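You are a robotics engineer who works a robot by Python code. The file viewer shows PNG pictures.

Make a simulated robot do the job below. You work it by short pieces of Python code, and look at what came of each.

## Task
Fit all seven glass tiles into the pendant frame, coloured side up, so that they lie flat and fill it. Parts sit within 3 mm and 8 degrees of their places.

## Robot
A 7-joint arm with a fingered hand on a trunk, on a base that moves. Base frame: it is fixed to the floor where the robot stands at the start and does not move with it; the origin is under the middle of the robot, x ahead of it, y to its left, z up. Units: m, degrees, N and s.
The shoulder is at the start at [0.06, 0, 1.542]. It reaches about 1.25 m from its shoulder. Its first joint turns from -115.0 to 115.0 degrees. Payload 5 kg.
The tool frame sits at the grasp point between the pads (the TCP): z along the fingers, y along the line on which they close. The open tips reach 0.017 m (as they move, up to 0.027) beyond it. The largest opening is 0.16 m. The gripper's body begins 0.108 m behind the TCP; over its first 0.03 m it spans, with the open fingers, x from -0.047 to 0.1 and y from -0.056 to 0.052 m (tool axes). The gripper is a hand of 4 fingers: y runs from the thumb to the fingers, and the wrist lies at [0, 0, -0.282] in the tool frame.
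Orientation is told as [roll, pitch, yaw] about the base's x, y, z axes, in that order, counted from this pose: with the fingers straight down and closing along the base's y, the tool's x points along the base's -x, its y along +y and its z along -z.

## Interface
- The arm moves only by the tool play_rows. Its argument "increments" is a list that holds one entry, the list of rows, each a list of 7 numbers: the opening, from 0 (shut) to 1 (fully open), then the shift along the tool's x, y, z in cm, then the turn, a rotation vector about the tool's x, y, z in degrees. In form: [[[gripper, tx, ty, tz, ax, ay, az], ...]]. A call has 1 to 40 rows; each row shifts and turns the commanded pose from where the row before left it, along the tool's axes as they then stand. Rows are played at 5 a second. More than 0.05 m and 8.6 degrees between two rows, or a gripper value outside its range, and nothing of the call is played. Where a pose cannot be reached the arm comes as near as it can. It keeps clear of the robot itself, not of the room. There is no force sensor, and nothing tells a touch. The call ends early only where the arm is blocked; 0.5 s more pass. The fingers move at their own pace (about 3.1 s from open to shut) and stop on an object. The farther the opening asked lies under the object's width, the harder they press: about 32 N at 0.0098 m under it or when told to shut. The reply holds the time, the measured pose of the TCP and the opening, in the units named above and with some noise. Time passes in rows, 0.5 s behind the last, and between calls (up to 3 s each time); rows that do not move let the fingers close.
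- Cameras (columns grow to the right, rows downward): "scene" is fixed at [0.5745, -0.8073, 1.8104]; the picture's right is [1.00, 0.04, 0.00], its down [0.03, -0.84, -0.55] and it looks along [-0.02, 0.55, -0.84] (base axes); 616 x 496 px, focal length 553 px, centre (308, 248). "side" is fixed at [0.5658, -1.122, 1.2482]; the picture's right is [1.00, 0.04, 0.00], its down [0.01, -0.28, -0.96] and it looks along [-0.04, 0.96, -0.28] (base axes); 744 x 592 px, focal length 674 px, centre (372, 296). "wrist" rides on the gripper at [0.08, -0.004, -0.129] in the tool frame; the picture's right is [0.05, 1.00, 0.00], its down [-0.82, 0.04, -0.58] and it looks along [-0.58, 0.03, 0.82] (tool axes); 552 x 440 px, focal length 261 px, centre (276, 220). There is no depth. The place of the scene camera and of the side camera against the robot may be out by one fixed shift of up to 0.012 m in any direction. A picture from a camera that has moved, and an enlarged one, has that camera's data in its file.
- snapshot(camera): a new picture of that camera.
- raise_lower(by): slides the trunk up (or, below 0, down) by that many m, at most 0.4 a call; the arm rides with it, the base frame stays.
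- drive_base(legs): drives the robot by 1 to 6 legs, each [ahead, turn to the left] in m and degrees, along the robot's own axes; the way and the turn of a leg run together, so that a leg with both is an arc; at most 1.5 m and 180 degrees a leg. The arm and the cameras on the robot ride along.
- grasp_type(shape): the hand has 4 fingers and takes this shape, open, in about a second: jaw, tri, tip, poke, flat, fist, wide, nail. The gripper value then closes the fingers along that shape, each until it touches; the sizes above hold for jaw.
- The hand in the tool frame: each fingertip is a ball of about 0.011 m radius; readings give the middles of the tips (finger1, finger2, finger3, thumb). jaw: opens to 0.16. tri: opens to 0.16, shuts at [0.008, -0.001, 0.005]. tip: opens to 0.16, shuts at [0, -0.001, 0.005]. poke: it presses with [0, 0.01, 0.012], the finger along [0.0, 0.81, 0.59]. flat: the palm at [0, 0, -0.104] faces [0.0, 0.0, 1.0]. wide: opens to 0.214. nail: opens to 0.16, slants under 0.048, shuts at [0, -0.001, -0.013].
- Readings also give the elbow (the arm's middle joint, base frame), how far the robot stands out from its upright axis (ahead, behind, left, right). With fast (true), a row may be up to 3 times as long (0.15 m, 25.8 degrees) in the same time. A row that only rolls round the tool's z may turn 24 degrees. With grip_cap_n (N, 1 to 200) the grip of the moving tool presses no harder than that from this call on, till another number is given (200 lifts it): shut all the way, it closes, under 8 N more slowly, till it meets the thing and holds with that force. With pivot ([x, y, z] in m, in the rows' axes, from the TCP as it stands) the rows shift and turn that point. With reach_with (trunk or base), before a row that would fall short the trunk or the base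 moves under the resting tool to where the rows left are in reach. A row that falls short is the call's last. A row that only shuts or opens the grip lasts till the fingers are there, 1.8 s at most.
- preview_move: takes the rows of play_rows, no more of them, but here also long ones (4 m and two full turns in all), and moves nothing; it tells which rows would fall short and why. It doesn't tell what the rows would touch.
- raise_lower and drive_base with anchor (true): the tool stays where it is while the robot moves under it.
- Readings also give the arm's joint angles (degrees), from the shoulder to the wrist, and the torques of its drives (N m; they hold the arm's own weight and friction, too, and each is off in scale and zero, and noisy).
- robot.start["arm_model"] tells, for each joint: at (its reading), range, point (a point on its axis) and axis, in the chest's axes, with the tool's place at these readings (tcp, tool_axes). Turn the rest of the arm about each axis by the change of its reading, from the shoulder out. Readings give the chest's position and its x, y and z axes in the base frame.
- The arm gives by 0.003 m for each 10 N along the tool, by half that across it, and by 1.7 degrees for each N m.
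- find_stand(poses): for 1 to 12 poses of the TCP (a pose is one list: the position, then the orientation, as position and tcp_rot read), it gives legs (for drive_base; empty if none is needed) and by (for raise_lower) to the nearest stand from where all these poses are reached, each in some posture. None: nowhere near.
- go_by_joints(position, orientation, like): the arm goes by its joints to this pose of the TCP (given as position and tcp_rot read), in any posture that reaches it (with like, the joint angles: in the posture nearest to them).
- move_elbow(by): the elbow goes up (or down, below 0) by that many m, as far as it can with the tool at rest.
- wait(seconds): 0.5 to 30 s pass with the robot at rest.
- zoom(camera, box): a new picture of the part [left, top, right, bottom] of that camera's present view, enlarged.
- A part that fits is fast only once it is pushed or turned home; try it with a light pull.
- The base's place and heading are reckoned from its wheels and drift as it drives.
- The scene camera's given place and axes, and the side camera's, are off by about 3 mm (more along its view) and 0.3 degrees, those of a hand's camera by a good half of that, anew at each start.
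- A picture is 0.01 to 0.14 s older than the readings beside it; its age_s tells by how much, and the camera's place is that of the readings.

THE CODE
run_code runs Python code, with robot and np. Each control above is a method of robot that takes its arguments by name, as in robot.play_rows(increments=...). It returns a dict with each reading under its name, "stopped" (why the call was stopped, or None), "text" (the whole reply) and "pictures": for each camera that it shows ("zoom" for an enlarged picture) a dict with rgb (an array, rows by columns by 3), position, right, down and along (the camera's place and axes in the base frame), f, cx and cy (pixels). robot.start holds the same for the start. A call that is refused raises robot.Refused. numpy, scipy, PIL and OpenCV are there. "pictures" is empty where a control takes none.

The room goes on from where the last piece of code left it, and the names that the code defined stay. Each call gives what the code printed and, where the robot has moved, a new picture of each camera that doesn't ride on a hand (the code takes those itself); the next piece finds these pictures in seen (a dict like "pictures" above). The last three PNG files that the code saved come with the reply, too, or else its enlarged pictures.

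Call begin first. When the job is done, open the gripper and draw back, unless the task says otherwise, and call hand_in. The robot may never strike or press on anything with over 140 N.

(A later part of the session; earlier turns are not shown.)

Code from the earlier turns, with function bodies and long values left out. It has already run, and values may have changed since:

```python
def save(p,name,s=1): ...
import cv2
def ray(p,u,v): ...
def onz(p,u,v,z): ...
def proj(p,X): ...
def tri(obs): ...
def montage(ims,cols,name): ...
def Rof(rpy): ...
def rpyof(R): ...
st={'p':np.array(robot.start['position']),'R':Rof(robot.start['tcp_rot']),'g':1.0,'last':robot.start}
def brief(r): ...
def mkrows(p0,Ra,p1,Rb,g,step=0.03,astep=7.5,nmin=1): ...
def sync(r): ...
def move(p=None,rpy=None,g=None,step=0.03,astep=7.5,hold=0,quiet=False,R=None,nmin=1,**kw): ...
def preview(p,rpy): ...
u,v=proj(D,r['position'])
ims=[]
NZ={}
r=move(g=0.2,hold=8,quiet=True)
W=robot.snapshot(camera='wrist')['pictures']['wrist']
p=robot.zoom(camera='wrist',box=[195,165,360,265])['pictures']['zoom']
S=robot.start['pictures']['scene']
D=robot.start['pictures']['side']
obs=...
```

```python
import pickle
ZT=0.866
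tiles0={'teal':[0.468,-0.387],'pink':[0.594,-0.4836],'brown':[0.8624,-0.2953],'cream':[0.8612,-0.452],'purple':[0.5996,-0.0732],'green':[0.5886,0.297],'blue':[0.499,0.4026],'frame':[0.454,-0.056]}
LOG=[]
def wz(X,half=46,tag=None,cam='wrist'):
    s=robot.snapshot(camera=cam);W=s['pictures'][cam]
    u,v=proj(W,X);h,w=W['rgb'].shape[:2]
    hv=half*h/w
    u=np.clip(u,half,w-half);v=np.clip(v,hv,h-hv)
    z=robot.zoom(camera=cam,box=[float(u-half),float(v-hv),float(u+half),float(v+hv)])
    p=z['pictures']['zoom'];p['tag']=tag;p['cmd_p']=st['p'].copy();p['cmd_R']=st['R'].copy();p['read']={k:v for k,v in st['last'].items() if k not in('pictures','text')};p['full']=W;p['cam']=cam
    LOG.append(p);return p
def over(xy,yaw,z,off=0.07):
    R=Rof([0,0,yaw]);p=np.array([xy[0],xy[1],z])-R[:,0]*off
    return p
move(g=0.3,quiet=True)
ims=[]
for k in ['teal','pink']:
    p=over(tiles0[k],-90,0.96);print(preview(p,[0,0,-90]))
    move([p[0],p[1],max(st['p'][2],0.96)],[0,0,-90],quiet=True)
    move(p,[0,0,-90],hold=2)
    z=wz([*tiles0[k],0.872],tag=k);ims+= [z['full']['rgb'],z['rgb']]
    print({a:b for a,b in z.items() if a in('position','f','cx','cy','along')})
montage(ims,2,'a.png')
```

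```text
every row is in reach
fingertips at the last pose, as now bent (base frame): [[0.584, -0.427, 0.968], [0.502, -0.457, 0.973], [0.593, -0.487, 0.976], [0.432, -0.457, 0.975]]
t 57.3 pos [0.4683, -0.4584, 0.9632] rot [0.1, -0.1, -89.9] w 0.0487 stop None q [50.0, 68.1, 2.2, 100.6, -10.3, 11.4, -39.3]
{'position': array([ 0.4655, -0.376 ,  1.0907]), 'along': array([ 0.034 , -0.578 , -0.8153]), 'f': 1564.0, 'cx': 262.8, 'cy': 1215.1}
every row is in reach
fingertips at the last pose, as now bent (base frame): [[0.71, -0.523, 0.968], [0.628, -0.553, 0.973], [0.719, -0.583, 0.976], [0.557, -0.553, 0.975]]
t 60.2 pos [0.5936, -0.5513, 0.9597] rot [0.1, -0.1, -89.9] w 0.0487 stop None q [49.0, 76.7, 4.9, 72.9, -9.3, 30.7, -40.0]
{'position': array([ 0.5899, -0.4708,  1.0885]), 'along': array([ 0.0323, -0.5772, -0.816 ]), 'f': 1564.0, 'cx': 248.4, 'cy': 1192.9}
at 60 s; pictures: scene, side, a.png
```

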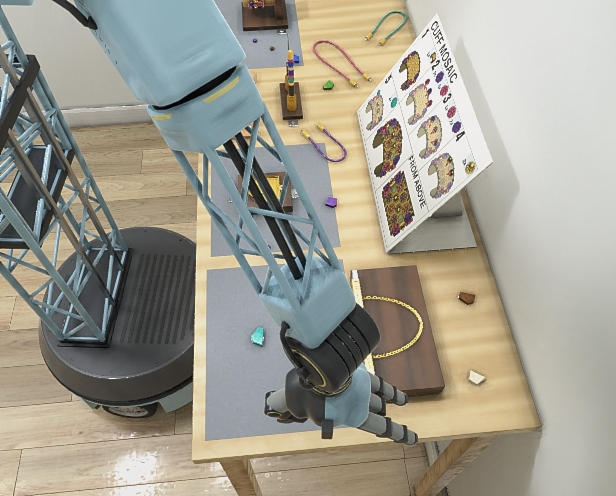

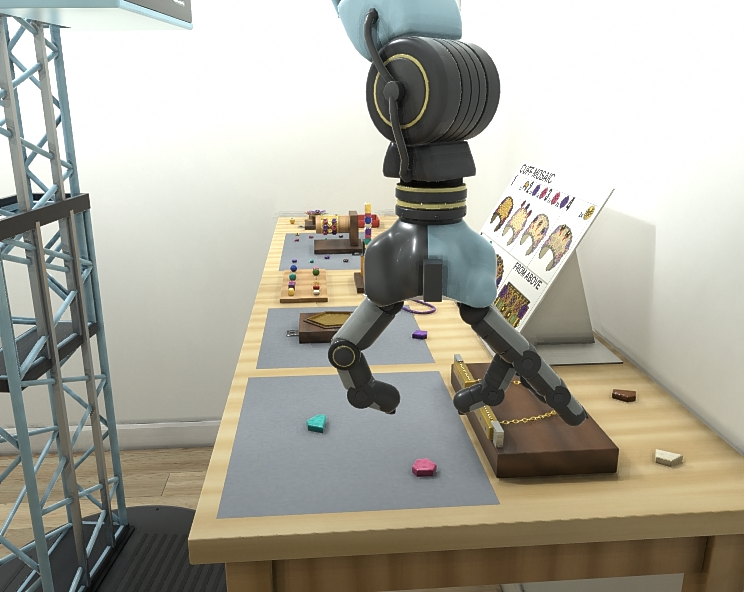

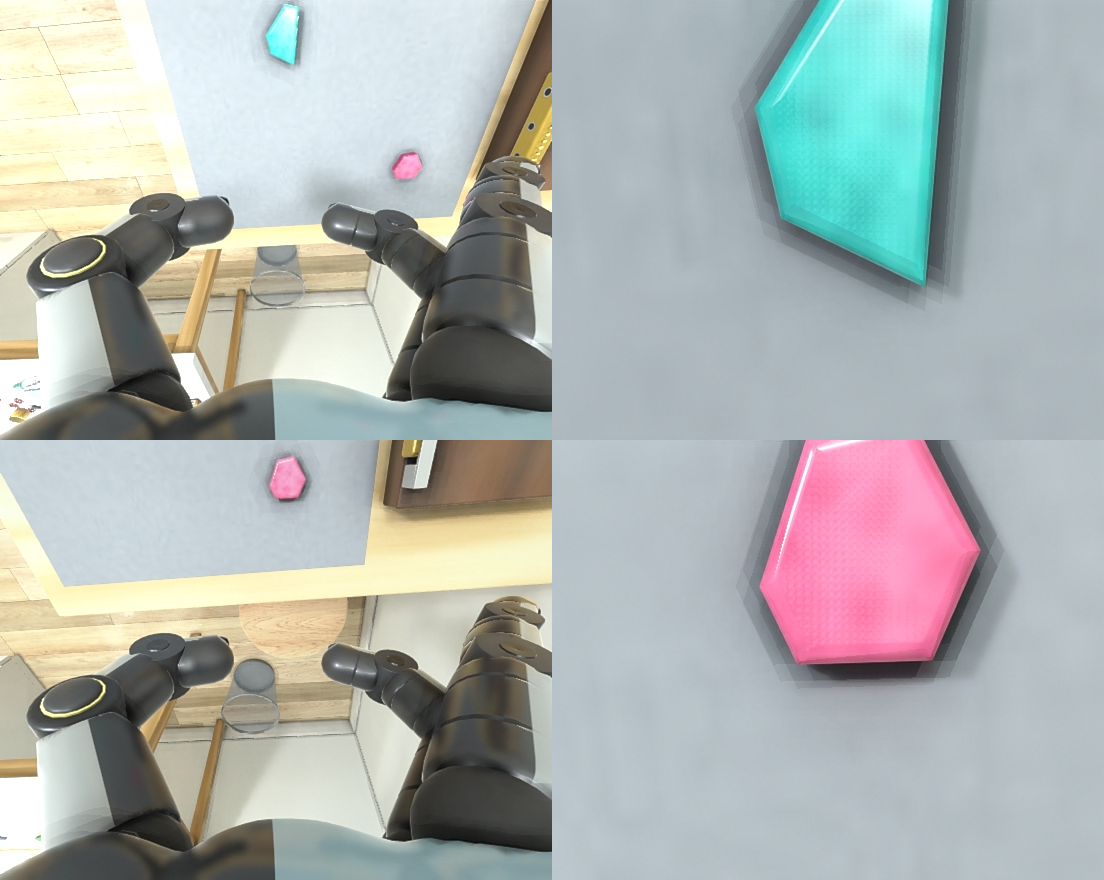

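```python
def ortho(p,c,z,half=0.03,res=0.0001,ang=0):
    n=int(round(2*half/res));a=(np.arange(n)-n/2+0.5)*res
    xx,yy=np.meshgrid(a,-a)
    ca,sa=np.cos(np.radians(ang)),np.sin(np.radians(ang))
    X=np.stack([c[0]+ca*xx-sa*yy,c[1]+sa*xx+ca*yy,np.full_like(xx,z)],-1)
    uv=proj(p,X).astype(np.float32)-0.5
    return cv2.remap(p['rgb'],uv[...,0],uv[...,1],cv2.INTER_CUBIC)
print(onz(LOG[1]['full'],287,38,0.872),onz(LOG[0]['full'],407,165,0.872),tri([(LOG[1]['full'],287,38),(LOG[0]['full'],407,165)]))
X=tri([(LOG[1]['full'],287,38),(LOG[0]['full'],407,165)])[0]
ims=[]
for yaw,off,z in [(-90,0.055,0.96),(-90,0.0,0.96),(-45,0.05,0.96),(0,0.05,0.96),(0,0.0,0.96),(-135,0.05,0.96),(-180,0.05,0.96),(-180,0.0,0.96)]:
    p=over(X,yaw,z,off)
    if yaw==-135: move(over(X,-70,z,off),[0,0,-70],quiet=True)
    move(p,[0,0,yaw],hold=4)
    zz=wz(X,tag='pink');ims.append(ortho(zz,X,X[2],0.025,0.000125))
montage(ims,4,'a.png')
```

```text
[ 0.59762301 -0.47187566  0.872     ] [ 0.58836535 -0.46424064  0.872     ] (array([ 0.5984212 , -0.47176812,  0.85382951]), [np.float64(0.0002), np.float64(0.0002)])
t 61.4 pos [0.5973, -0.5268, 0.959] rot [0.1, -0.1, -89.9] w 0.0487 stop None q [47.3, 75.5, 4.5, 76.0, -9.1, 28.6, -38.3]
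t 62.7 pos [0.5988, -0.4739, 0.9577] rot [0.1, -0.1, -89.9] w 0.0487 stop None q [43.8, 73.4, 3.6, 83.0, -8.6, 23.8, -35.1]
t 64.8 pos [0.634, -0.5077, 0.9602] rot [0.2, 0.0, -44.8] w 0.0487 stop None q [49.8, 77.4, 13.5, 73.2, -25.0, 32.2, -70.4]
t 66.9 pos [0.6493, -0.4708, 0.9614] rot [0.0, 0.2, 0.0] w 0.0487 stop None q [51.7, 77.9, 20.9, 75.6, -39.0, 33.7, -103.0]
t 68.2 pos [0.5991, -0.4725, 0.9597] rot [0.0, 0.2, -0.1] w 0.0487 stop None q [54.1, 75.2, 18.7, 83.1, -40.3, 28.6, -102.3]
t 73.3 pos [0.5627, -0.5065, 0.9614] rot [-0.1, -0.3, -135.1] w 0.0487 stop None q [42.0, 73.0, -4.4, 83.6, 9.7, 23.8, -7.1]
t 75.4 pos [0.5476, -0.4709, 0.9615] rot [0.1, 0.0, -179.8] w 0.0487 stop None q [36.3, 71.7, -10.5, 89.8, 28.6, 21.0, 23.4]
t 76.7 pos [0.5973, -0.4712, 0.962] rot [0.1, 0.0, -179.8] w 0.0487 stop None q [32.5, 73.9, -12.6, 83.4, 28.6, 25.8, 27.7]
at 77 s; pictures: scene, side, a.png
```

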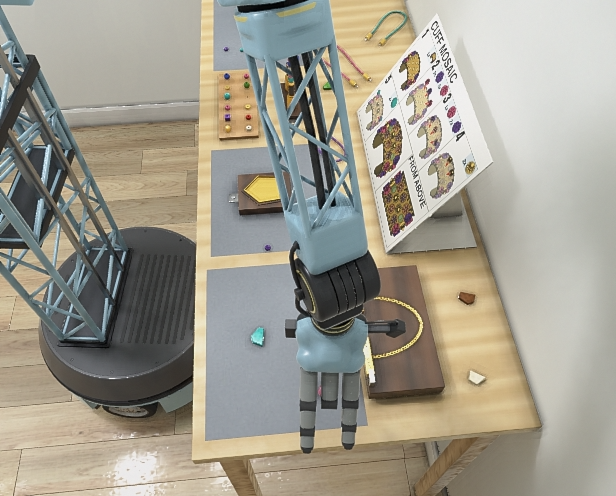

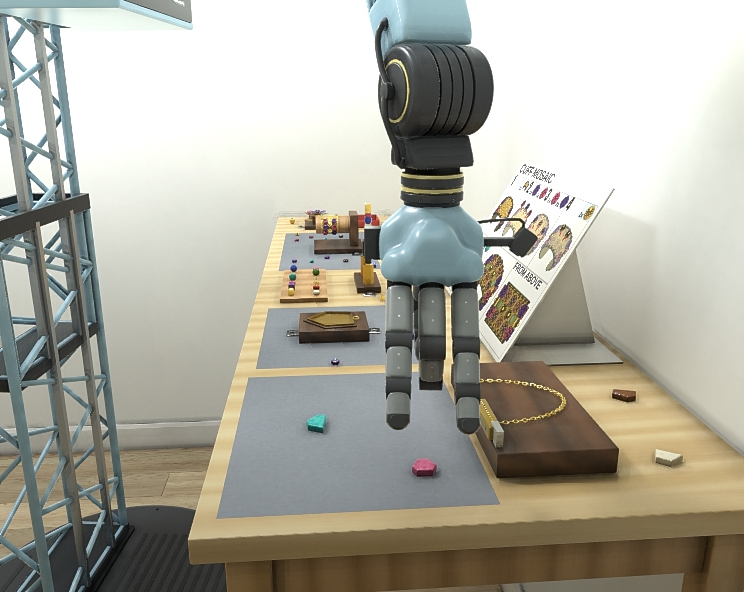

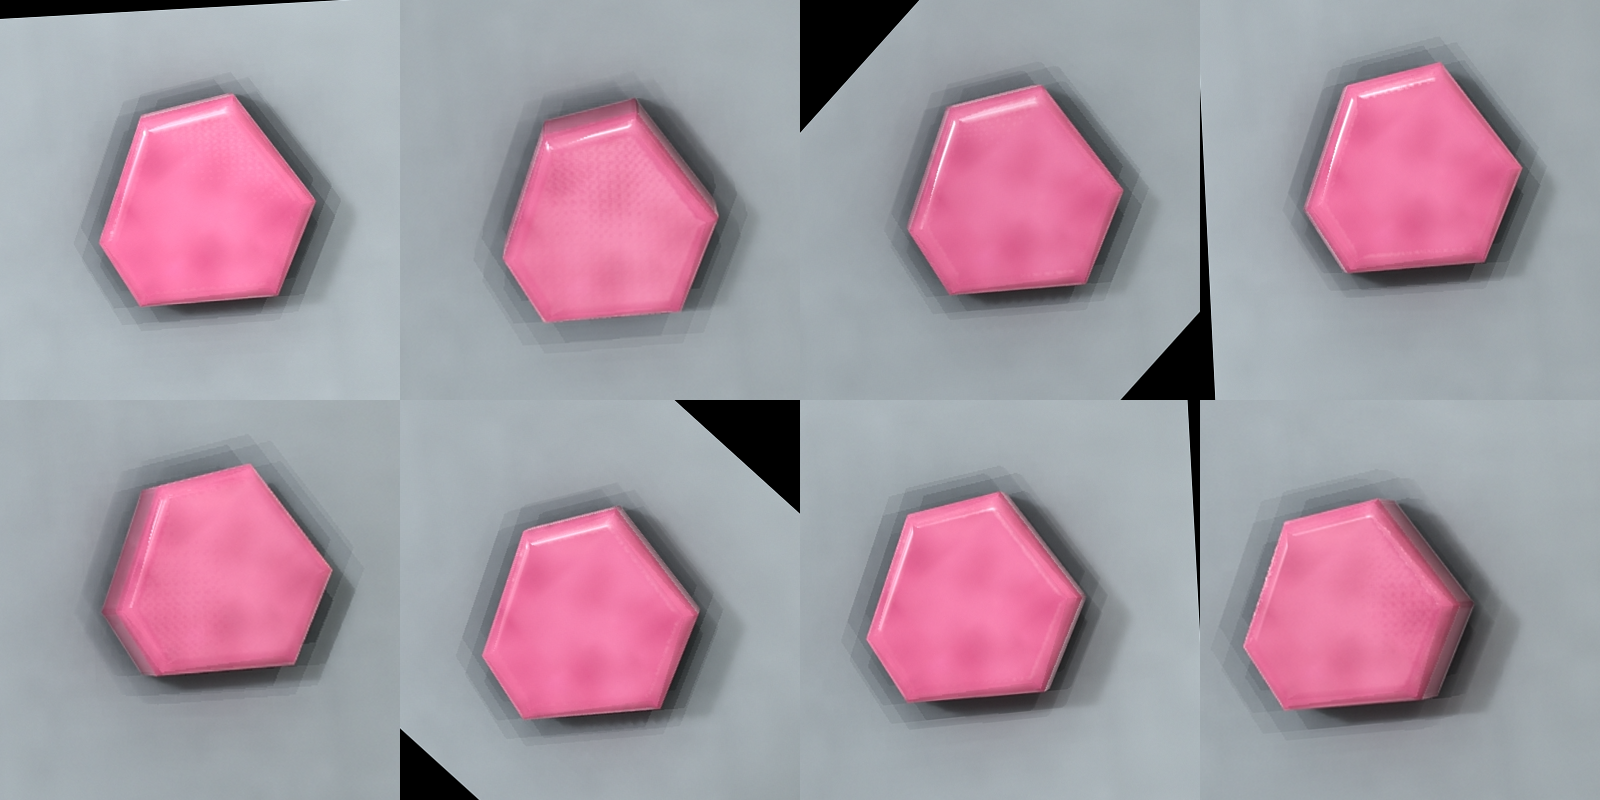

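```python
SH=np.array([0.004,0.011])
ims=[];fulls=[]
for k,p in [('cream',[0.74,-0.45,0.97]),('cream',[0.80,-0.44,0.97]),('brown',[0.79,-0.33,0.97]),('brown',[0.74,-0.31,0.97])]:
    t=preview(p,[0,0,-173]);assert 'every row is in reach' in t,t
    move(p,[0,0,-173],hold=4)
    X=np.array([*(np.array(tiles0[k])+SH),0.858])
    zz=wz(X,tag=k);ims.append(ortho(zz,X,X[2],0.025,0.000125));fulls.append(zz['full']['rgb'])
montage(ims,4,'a.png');montage(fulls,2,'b.png')
```

```text
t 78.6 pos [0.7397, -0.4507, 0.9695] rot [-0.1, 0.1, -173.1] w 0.0487 stop None q [25.1, 80.8, -16.1, 62.5, 25.4, 39.9, 35.3]
t 80.1 pos [0.7999, -0.4369, 0.9727] rot [-0.1, 0.2, -173.1] w 0.0487 stop None q [23.2, 85.7, -17.7, 50.0, 24.6, 47.2, 41.2]
t 81.9 pos [0.7925, -0.33, 0.9731] rot [-0.1, 0.2, -173.1] w 0.0487 stop None q [15.6, 79.3, -15.8, 66.0, 26.0, 38.0, 43.5]
t 83.1 pos [0.7395, -0.3098, 0.9711] rot [-0.1, 0.2, -173.1] w 0.0487 stop None q [15.8, 74.9, -13.5, 78.0, 26.9, 30.3, 40.1]
at 83 s; pictures: scene, side, a.png, b.png
```

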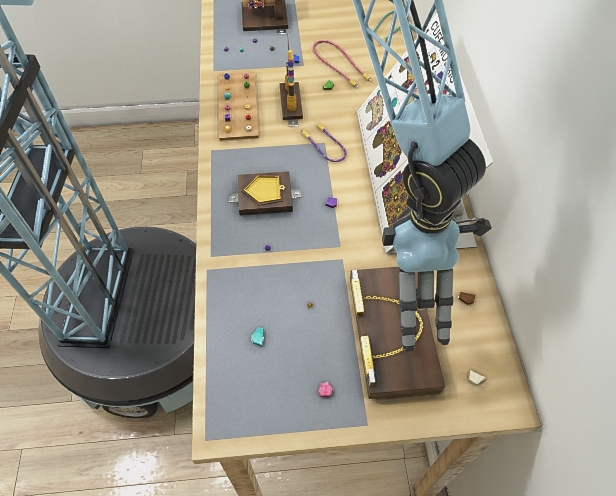

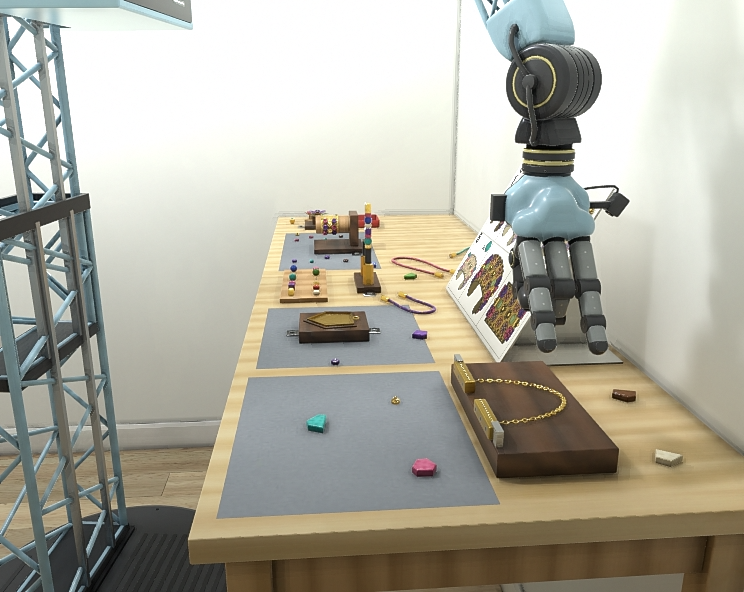

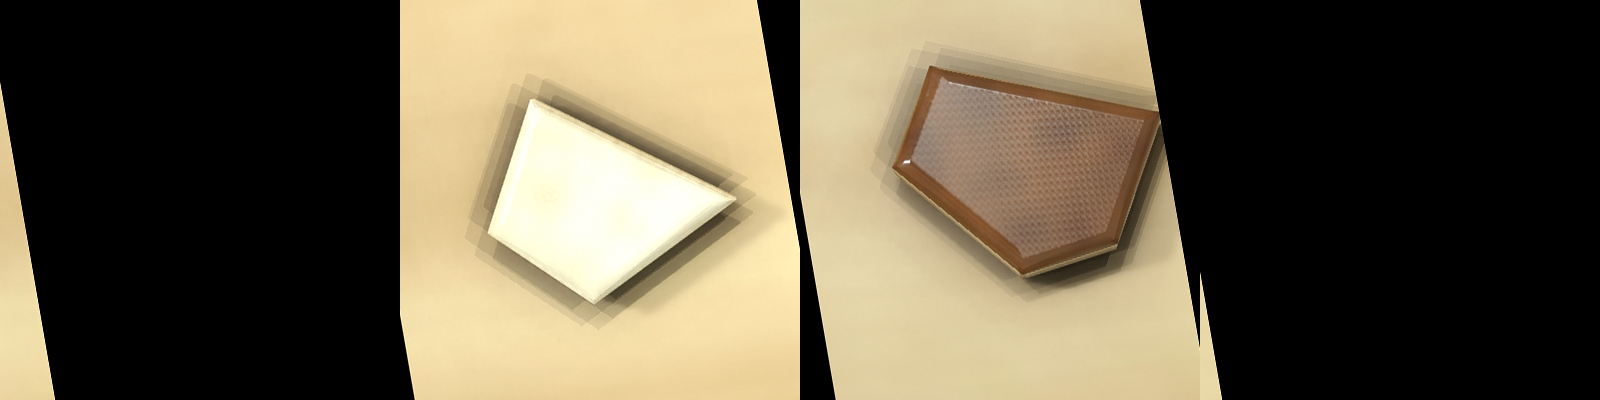

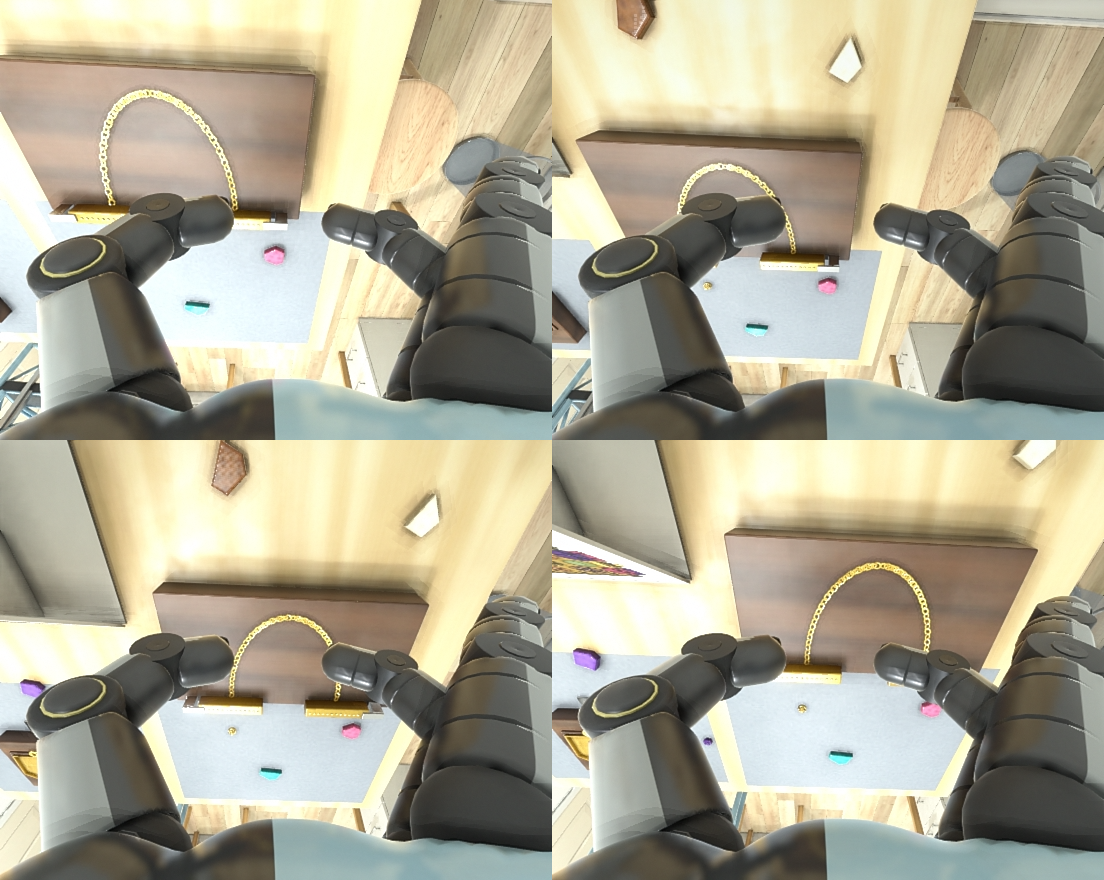

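```python
ims=[];fims=[]
move([0.56,-0.31,0.98],quiet=True)
X=np.array([*(np.array(tiles0['purple'])+SH),0.858])
for p in [[0.55,-0.062,0.96]]:
    move(p,[0,0,-173],hold=4)
    zz=wz(X,tag='purple');ims.append(ortho(zz,X,X[2],0.025,0.000125))
XF=np.array([0.458,-0.045,0.877])
for yaw,off,z in [(-173,0.03,0.98),(-173,0.0,0.95),(-135,0.03,0.98),(-90,0.03,0.98),(-90,0.0,0.95),(-45,0.03,0.98),(0,0.03,0.98),(0,0.0,0.95)]:
    p=over(XF,yaw,z,off)
    move(p,[0,0,yaw],hold=4)
    zz=wz(XF,half=85,tag='frame');fims.append(ortho(zz,XF,XF[2],0.06,0.0003))
montage(ims,4,'a.png');montage(fims,4,'b.png');save(zz,'c.png',2)
```

```text
t 87.7 pos [0.551, -0.0629, 0.9584] rot [-0.1, 0.2, -173.1] w 0.0487 stop None q [9.8, 66.4, 2.6, 116.5, 37.0, -3.7, 37.4]
t 89.6 pos [0.4292, -0.0495, 0.9833] rot [-0.1, 0.2, -173.1] w 0.0487 stop None q [20.4, 65.9, 11.6, 132.8, 30.5, -20.9, 38.7]
t 90.9 pos [0.4575, -0.0436, 0.9512] rot [-0.1, 0.2, -173.1] w 0.0487 stop None q [17.9, 69.1, 10.6, 127.1, 32.1, -18.6, 38.3]
t 93.0 pos [0.4375, -0.0642, 0.9817] rot [0.0, 0.0, -134.8] w 0.0487 stop None q [14.5, 64.7, 4.2, 131.6, 13.3, -16.7, 19.3]
t 95.1 pos [0.46, -0.0733, 0.98] rot [0.0, 0.0, -89.9] w 0.0487 stop None q [8.5, 64.2, -1.9, 128.9, -7.5, -13.2, -2.1]
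t 96.4 pos [0.4607, -0.0455, 0.9508] rot [0.0, 0.0, -89.9] w 0.0487 stop None q [5.0, 68.0, -1.4, 126.8, -5.0, -14.8, -0.8]
t 98.5 pos [0.4794, -0.0645, 0.9806] rot [0.1, 0.0, -45.0] w 0.0487 stop None q [2.3, 64.2, -6.4, 126.8, -28.0, -12.3, -22.6]
t 100.6 pos [0.4888, -0.0441, 0.9817] rot [-0.2, 0.2, 0.1] w 0.0487 stop None q [-6.5, 64.9, -12.0, 126.0, -46.5, -14.7, -43.2]
t 101.9 pos [0.4578, -0.0424, 0.9513] rot [-0.2, 0.2, 0.1] w 0.0487 stop None q [-10.5, 70.1, -15.2, 127.0, -41.8, -21.3, -45.0]
at 102 s; pictures: scene, side, a.png, b.png, c.png
```

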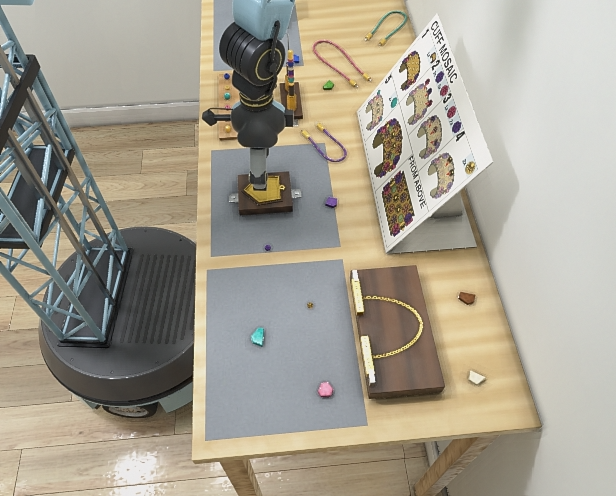

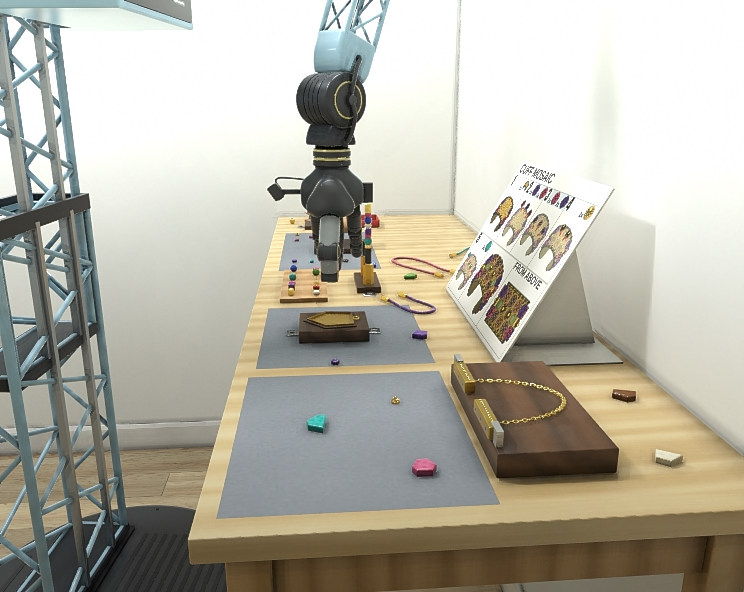

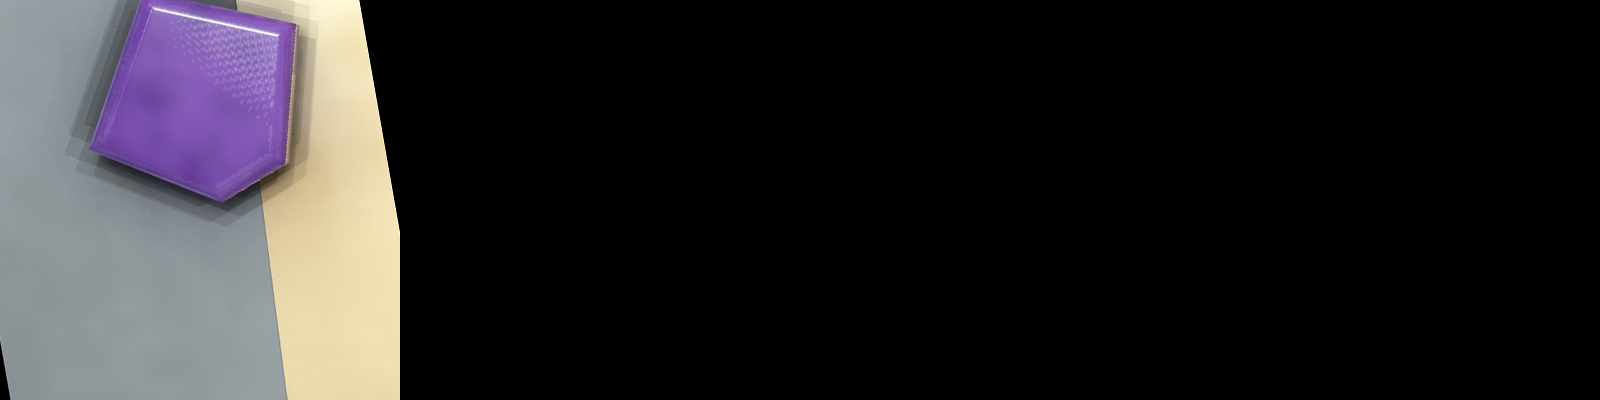

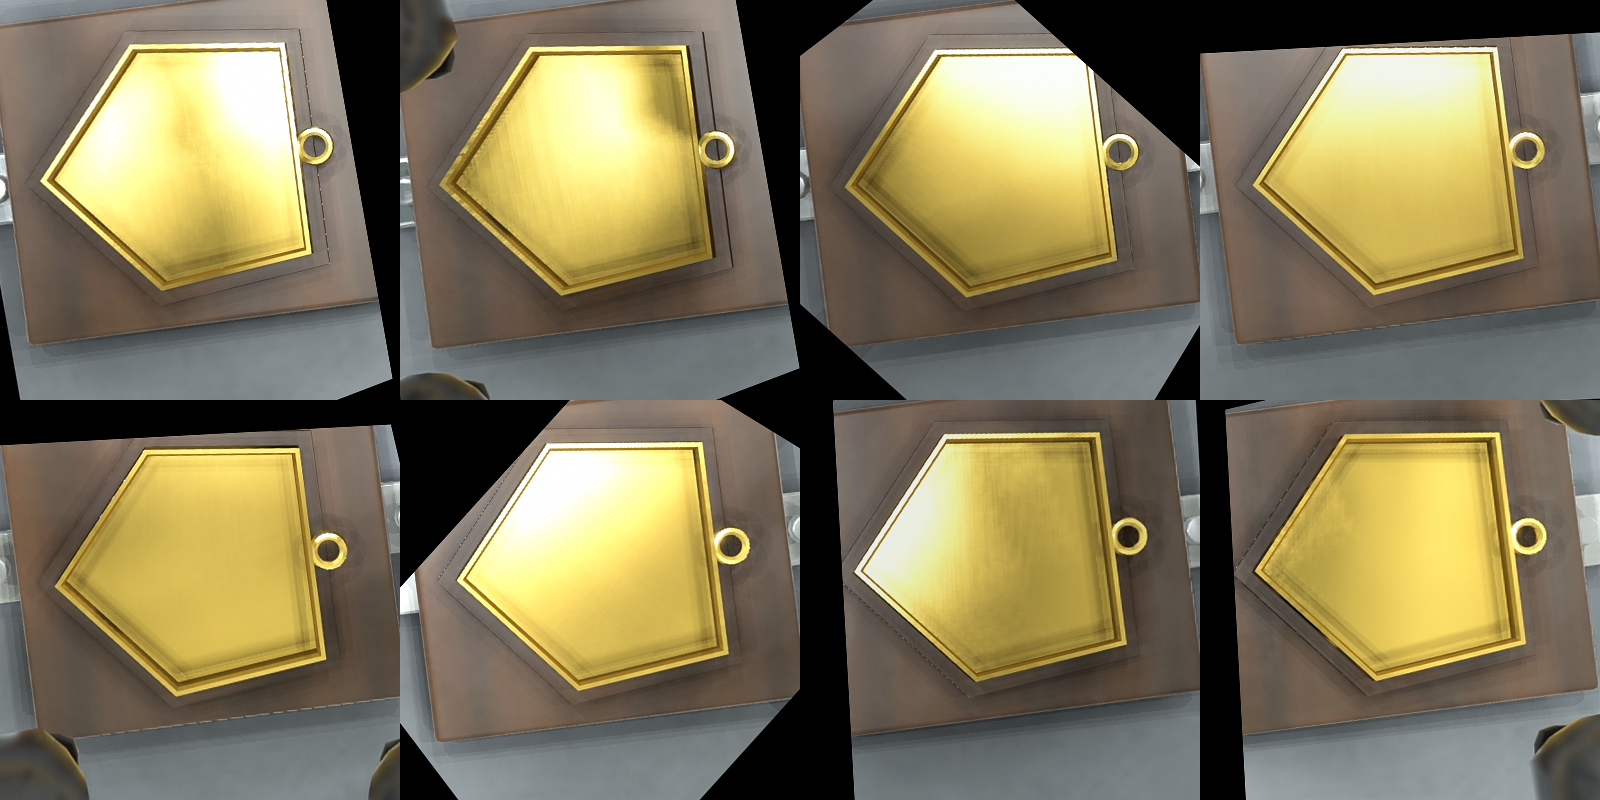

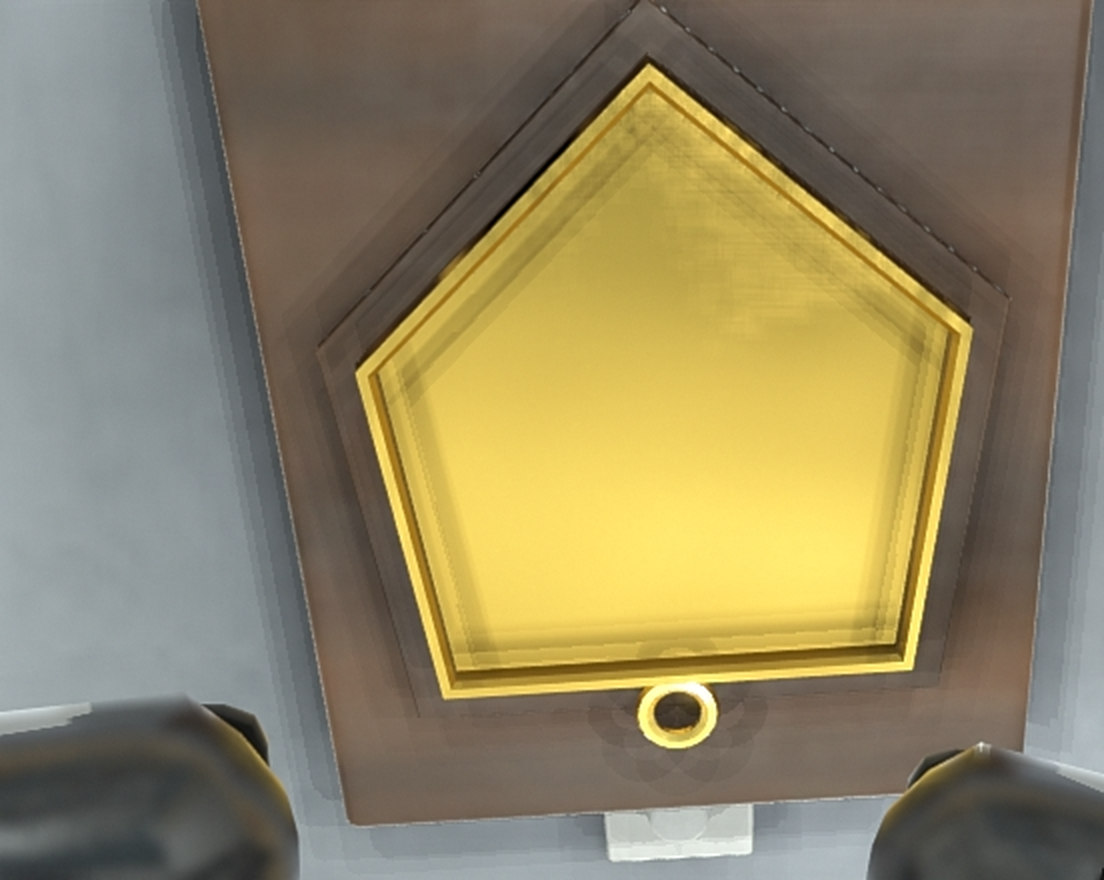

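```python
def safe_move(p,rpy=None,**kw):
    t=preview(p,rpyof(st['R']) if rpy is None else rpy)
    assert 'every row is in reach' in t,t
    return move(p,rpy,**kw)
safe_move([0.56,-0.045,1.10],[0,0,0])
ims=[];fulls=[]
for k,p in [('green',[0.62,0.31,1.09]),('blue',[0.56,0.42,1.09]),('blue',[0.52,0.46,1.09])]:
    safe_move(p,[0,0,0],hold=4)
    X=np.array([*(np.array(tiles0[k])+SH+[0,0.012]),0.858])
    zz=wz(X,tag=k);ims.append(ortho(zz,X,X[2],0.035,0.000175));fulls.append(zz['full']['rgb'])
montage(ims,4,'a.png');montage(fulls,2,'b.png')
```

```text
t 103.8 pos [0.5604, -0.0449, 1.1004] rot [-0.1, 0.1, 0.1] w 0.0487 stop None q [15.0, 50.1, 11.1, 124.0, -53.2, 10.7, -45.2]
t 107.3 pos [0.6206, 0.3087, 1.0893] rot [0.0, 0.0, 0.1] w 0.0487 stop None q [-13.7, 58.0, 19.5, 103.6, -40.8, 25.6, -27.9]
t 109.3 pos [0.562, 0.4232, 1.0888] rot [0.0, 0.0, 0.1] w 0.0487 stop None q [-25.5, 58.9, 19.2, 100.9, -38.2, 26.9, -19.3]
t 110.6 pos [0.5216, 0.4628, 1.0856] rot [0.0, -0.1, 0.1] w 0.0487 stop None q [-30.5, 58.7, 19.0, 101.4, -38.5, 26.5, -14.0]
at 111 s; pictures: scene, side, a.png, b.png
```

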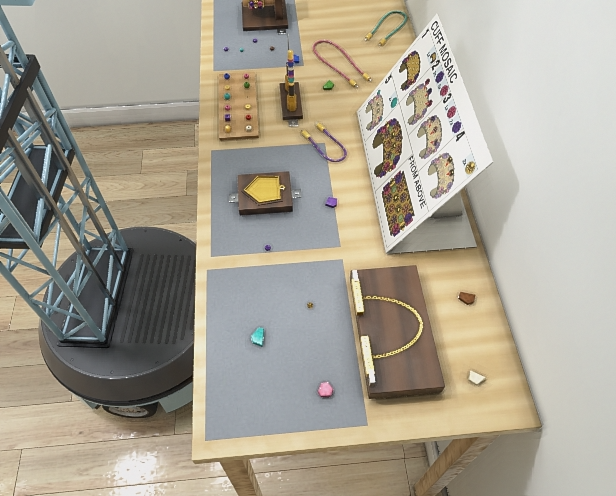

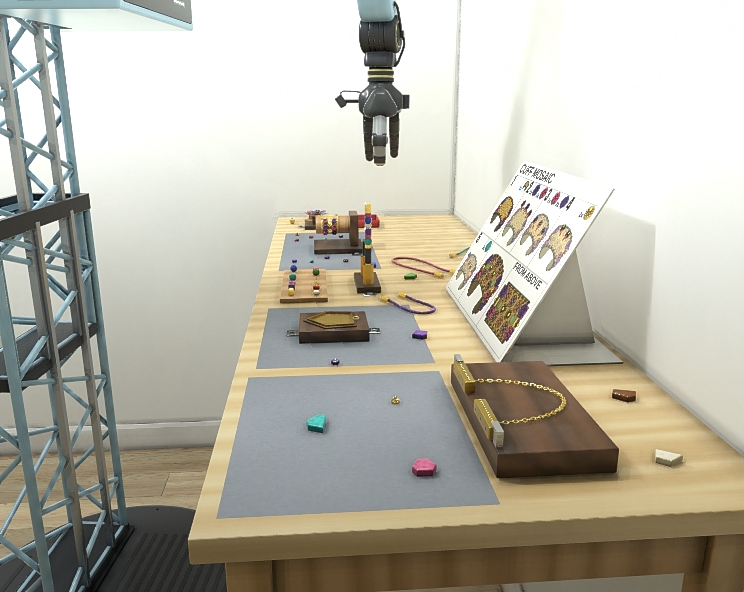

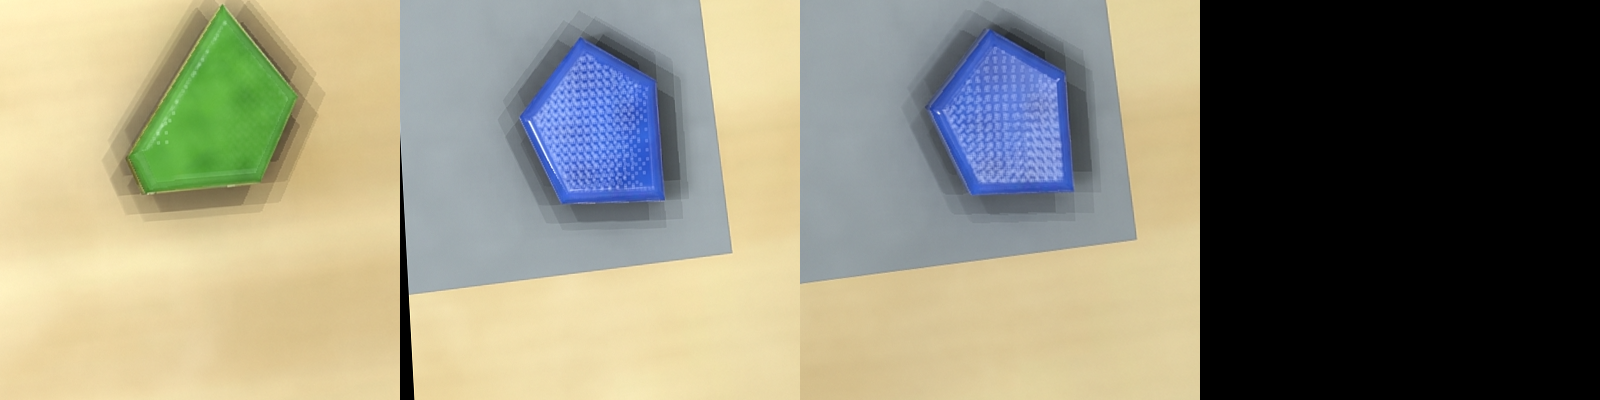

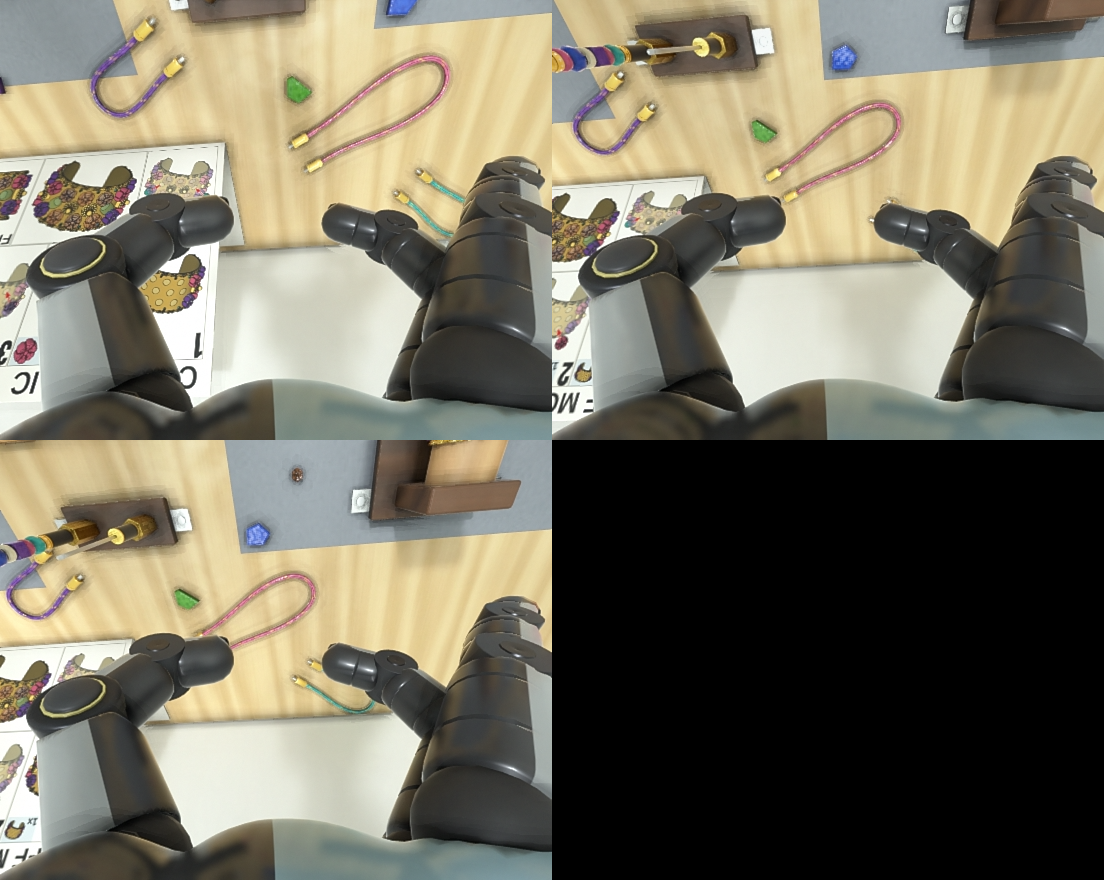

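```python
for i in range(4):
    s=robot.snapshot(camera='wrist');print(s['pictures']['wrist']['position'],s['pictures']['wrist']['along'],[k for k in s.keys()])
for i in range(4):
    r=robot.wait(seconds=0.5);s=robot.snapshot(camera='wrist');print(r['position'],r['tcp_rot'],s['pictures']['wrist']['position'],s['pictures']['wrist']['along'],r['chest position'],r['robot x, y, heading'])
for i,p in enumerate(LOG):
    R=Rof(p['read']['tcp_rot']);t=R.T@(p['position']-np.array(p['read']['position']))
    print(i,p['tag'],np.round(t*1000,1),np.round((np.array(p['read']['position'])-p['cmd_p'])*1000,1),np.round((p['position']-p['full']['position'])*1000,1))
pickle.dump(LOG,open('log.pkl','wb'))
```

```text
[0.4416 0.4592 1.2139] [ 0.5771  0.033  -0.8161] ['stopped', 'text', 'taken', 'pictures']
[0.4416 0.4592 1.2139] [ 0.5771  0.033  -0.8161] ['stopped', 'text', 'taken', 'pictures']
[0.4416 0.4592 1.2139] [ 0.5771  0.033  -0.8161] ['stopped', 'text', 'taken', 'pictures']
[0.4416 0.4592 1.2139] [ 0.5771  0.033  -0.8161] ['stopped', 'text', 'taken', 'pictures']
[0.5216, 0.4628, 1.0856] [0.0, 0.0, 0.1] [0.4417 0.4592 1.2138] [ 0.5769  0.0332 -0.8162] [0.0012, 0.0001, 1.5416] [-0.0019, 0.0022, 0.1]
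[0.5217, 0.4627, 1.0856] [0.0, 0.0, 0.1] [0.4417 0.4591 1.2138] [ 0.577   0.0331 -0.8161] [0.0012, 0.0001, 1.5416] [-0.0019, 0.0022, 0.1]
[0.5217, 0.4627, 1.0856] [0.0, 0.0, 0.1] [0.4417 0.4591 1.2138] [ 0.577   0.0331 -0.8161] [0.0012, 0.0002, 1.5416] [-0.0019, 0.0022, 0.1]
[0.5217, 0.4627, 1.0856] [0.0, 0.0, 0.1] [0.4417 0.4591 1.2138] [ 0.5769  0.0331 -0.8161] [0.0012, 0.0001, 1.5416] [-0.0019, 0.0022, 0.1]
0 teal [  82.2   -2.4 -127.6] [ 0.3 -1.4  3.2] [0. 0. 0.]
1 pink [  80.3   -3.3 -128.9] [-0.4  2.3 -0.3] [0. 0. 0.]
2 pink [  81.2   -2.7 -129.6] [-1.1 -0.  -1. ] [0. 0. 0.]
3 pink [  81.5   -3.1 -127.9] [ 0.4 -2.1 -2.3] [0. 0. 0.]
4 pink [  80.3   -2.7 -125.9] [ 0.2 -0.6  0.2] [0. 0. 0.]
5 pink [  79.9   -3.3 -126.7] [0.9 1.  1.4] [0. 0. 0.]
6 pink [  81.4   -2.6 -128.5] [ 0.7 -0.7 -0.3] [0. 0. 0.]
7 pink [  82.3   -4.  -128. ] [-0.4  0.6  1.4] [0. 0. 0.]
8 pink [  82.5   -3.9 -127.7] [-0.8  0.9  1.5] [0. 0. 0.]
9 pink [  80.7   -3.9 -127.6] [-1.1  0.6  2. ] [0. 0. 0.]
10 cream [  82.1   -6.  -129.5] [-0.3 -0.7 -0.5] [0. 0. 0.]
11 cream [  81.2   -3.1 -128.2] [-0.1  3.1  2.7] [0. 0. 0.]
12 brown [  81.1   -4.3 -127.5] [2.5 0.  3.1] [0. 0. 0.]
13 brown [  82.3   -4.5 -129.7] [-0.5  0.2  1.1] [0. 0. 0.]
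14 purple [  82.4   -5.9 -127.6] [ 1.  -0.9 -1.6] [0. 0. 0.]
15 frame [  82.3   -6.5 -126.6] [ 1.  -0.8  3.3] [0. 0. 0.]
16 frame [  82.8   -4.3 -128.8] [-0.5  1.4  1.2] [0. 0. 0.]
17 frame [  80.4   -2.3 -128.6] [0.7 2.  1.7] [0. 0. 0.]
18 frame [  80.2   -4.4 -128.2] [2.  1.7 0. ] [0. 0. 0.]
19 frame [  80.4   -2.9 -128.4] [ 2.7 -0.5  0.8] [0. 0. 0.]
20 frame [  79.7   -3.1 -128.6] [0.2 1.7 0.6] [0. 0. 0.]
21 frame [  80.    -3.7 -128.1] [0.8 0.9 1.7] [0. 0. 0.]
22 frame [  79.    -3.9 -127.7] [-0.2  2.6  1.3] [0. 0. 0.]
23 green [  79.6   -3.5 -128.1] [ 0.6 -1.3 -0.7] [0. 0. 0.]
24 blue [  79.7   -4.3 -128.6] [ 2.   3.2 -1.2] [0. 0. 0.]
25 blue [  79.8   -3.5 -128.4] [ 1.6  2.8 -4.4] [0. 0. 0.]
at 113 s; pictures: scene, side
```

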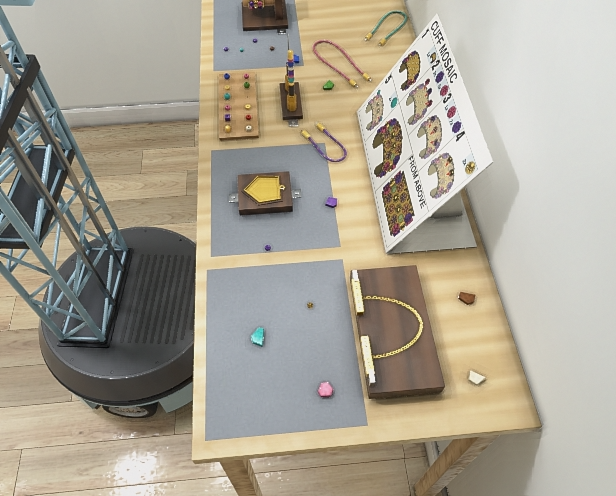

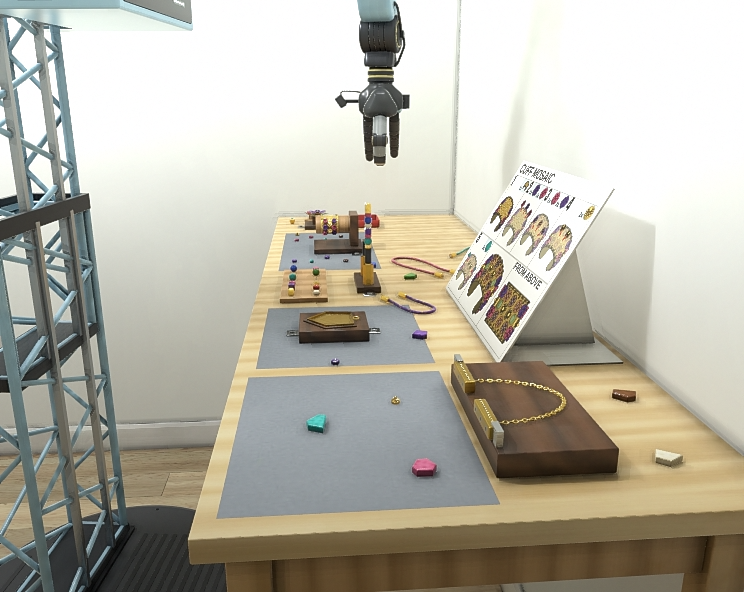

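```python
from scipy.ndimage import map_coordinates, gaussian_filter, gaussian_filter1d
from scipy.optimize import least_squares
def edge_pts(img,a,b,srch=8,n=30,m0=0.12,sign=0,sig=0.8,first=False):
    # img: float 2D or 3D; a,b pixel coords (continuous, pixel centre at +0.5); normal = right of direction a->b in image coords
    a=np.array(a,float);b=np.array(b,float);d=(b-a)/np.linalg.norm(b-a);nrm=np.array([d[1],-d[0]])
    s=np.arange(-srch,srch+0.01,0.25);out=[]
    H,W=img.shape[:2]
    for t in np.linspace(m0,1-m0,n):
        c=a+(b-a)*t;P=c[None]+s[:,None]*nrm[None]
        if P[:,0].min()<1 or P[:,1].min()<1 or P[:,0].max()>W-1 or P[:,1].max()>H-1: continue
        def samp(ch): return np.mean([map_coordinates(ch,[P[:,1]-0.5+k*d[1],P[:,0]-0.5+k*d[0]],order=1) for k in(-1,0,1)],0)
        if img.ndim==2:
            g=gaussian_filter1d(samp(img),sig*4,order=1);g=g*sign if sign else abs(g)
        else:
            g=np.sqrt(sum(gaussian_filter1d(samp(img[...,k]),sig*4,order=1)**2 for k in range(img.shape[2])))
        i=np.argmax(g)
        if i==0 or i==len(s)-1: continue
        den=g[i-1]-2*g[i]+g[i+1];off=0.5*(g[i-1]-g[i+1])/den if den!=0 else 0
        out.append(c+nrm*(s[i]+off*0.25))
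    return np.array(out)
def fitline(P,th=0.6):
    best=None;rng=np.random.default_rng(0)
    for it in range(60):
        i,j=rng.choice(len(P),2,replace=False);d=P[j]-P[i];d/=np.linalg.norm(d)+1e-12;n=np.array([d[1],-d[0]]);e=abs((P-P[i])@n);sc=np.minimum(e,th).sum()
        if best is None or sc<best[0]: best=(sc,e<th)
    Q=P[best[1]];c=Q.mean(0);n=np.linalg.svd(Q-c)[2][1]
    return np.array([n[0],n[1],-n@c]),Q
def inter(l1,l2):
    x=np.cross(l1,l2);return x[:2]/x[2]
def polyfit_img(img,V,srch=8,sign=0,**kw):
    L=[];Qs=[]
    for i in range(len(V)):
        P=edge_pts(img,V[i],V[(i+1)%len(V)],srch,sign=sign,**kw)
        if len(P)<5: L.append(None);Qs.append(None);continue
        l,Q=fitline(P);L.append(l);Qs.append(Q)
    C=[inter(L[i-1],L[i]) if L[i] is not None and L[i-1] is not None else V[i] for i in range(len(V))]
    return np.array(C),Qs
fr=[p for p in LOG if p['tag']=='frame']
guess=[[(40,181),(161,291),(312,254),(286,42),(131,44)],[(439,185),(561,297),(714,259),(686,45),(531,46)],[(844,187),(966,297),(1117,260),(1091,48),(935,49)],[(1253,184),(1373,295),(1523,258),(1498,46),(1343,48)],[(55,585),(176,696),(326,660),(300,448),(145,449)],[(457,580),(578,691),(728,654),(702,442),(547,443)],[(854,571),(976,682),(1126,645),(1100,433),(945,434)],[(1254,571),(1375,682),(1526,644),(1500,433),(1345,434)]]
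def o2w(uv,c,z,half,res):
    uv=np.array(uv,float);n=round(2*half/res)
    return np.stack([c[0]+(uv[:,0]-n/2)*res,c[1]-(uv[:,1]-n/2)*res,np.full(len(uv),z)],-1)
ims=[]
for p,g in zip(fr,guess):
    V=proj(p,o2w(np.array(g)%400,XF,XF[2],0.06,0.0003))
    img=p['rgb'].astype(float)[...,1]
    C,Qs=polyfit_img(img,V,srch=3);p['Q']=Qs;p['C']=C
    im=p['rgb'].copy()
    for Q in Qs:
        if Q is not None:
            for q in Q: im[int(q[1]),int(q[0])]=[255,0,0]
    ims.append(im);print([None if Q is None else len(Q) for Q in Qs])
montage(ims,3,'a.png')
```

```text
[30, 30, 28, 30, 30]
[30, 30, 29, 30, 30]
[30, 30, 27, 27, 30]
[30, 30, 28, 30, 30]
[30, 30, 29, 30, 27]
[30, 30, 28, 30, 30]
[30, 30, 30, 30, 30]
[30, 30, 28, 30, 30]
at 113 s; pictures: a.png
```

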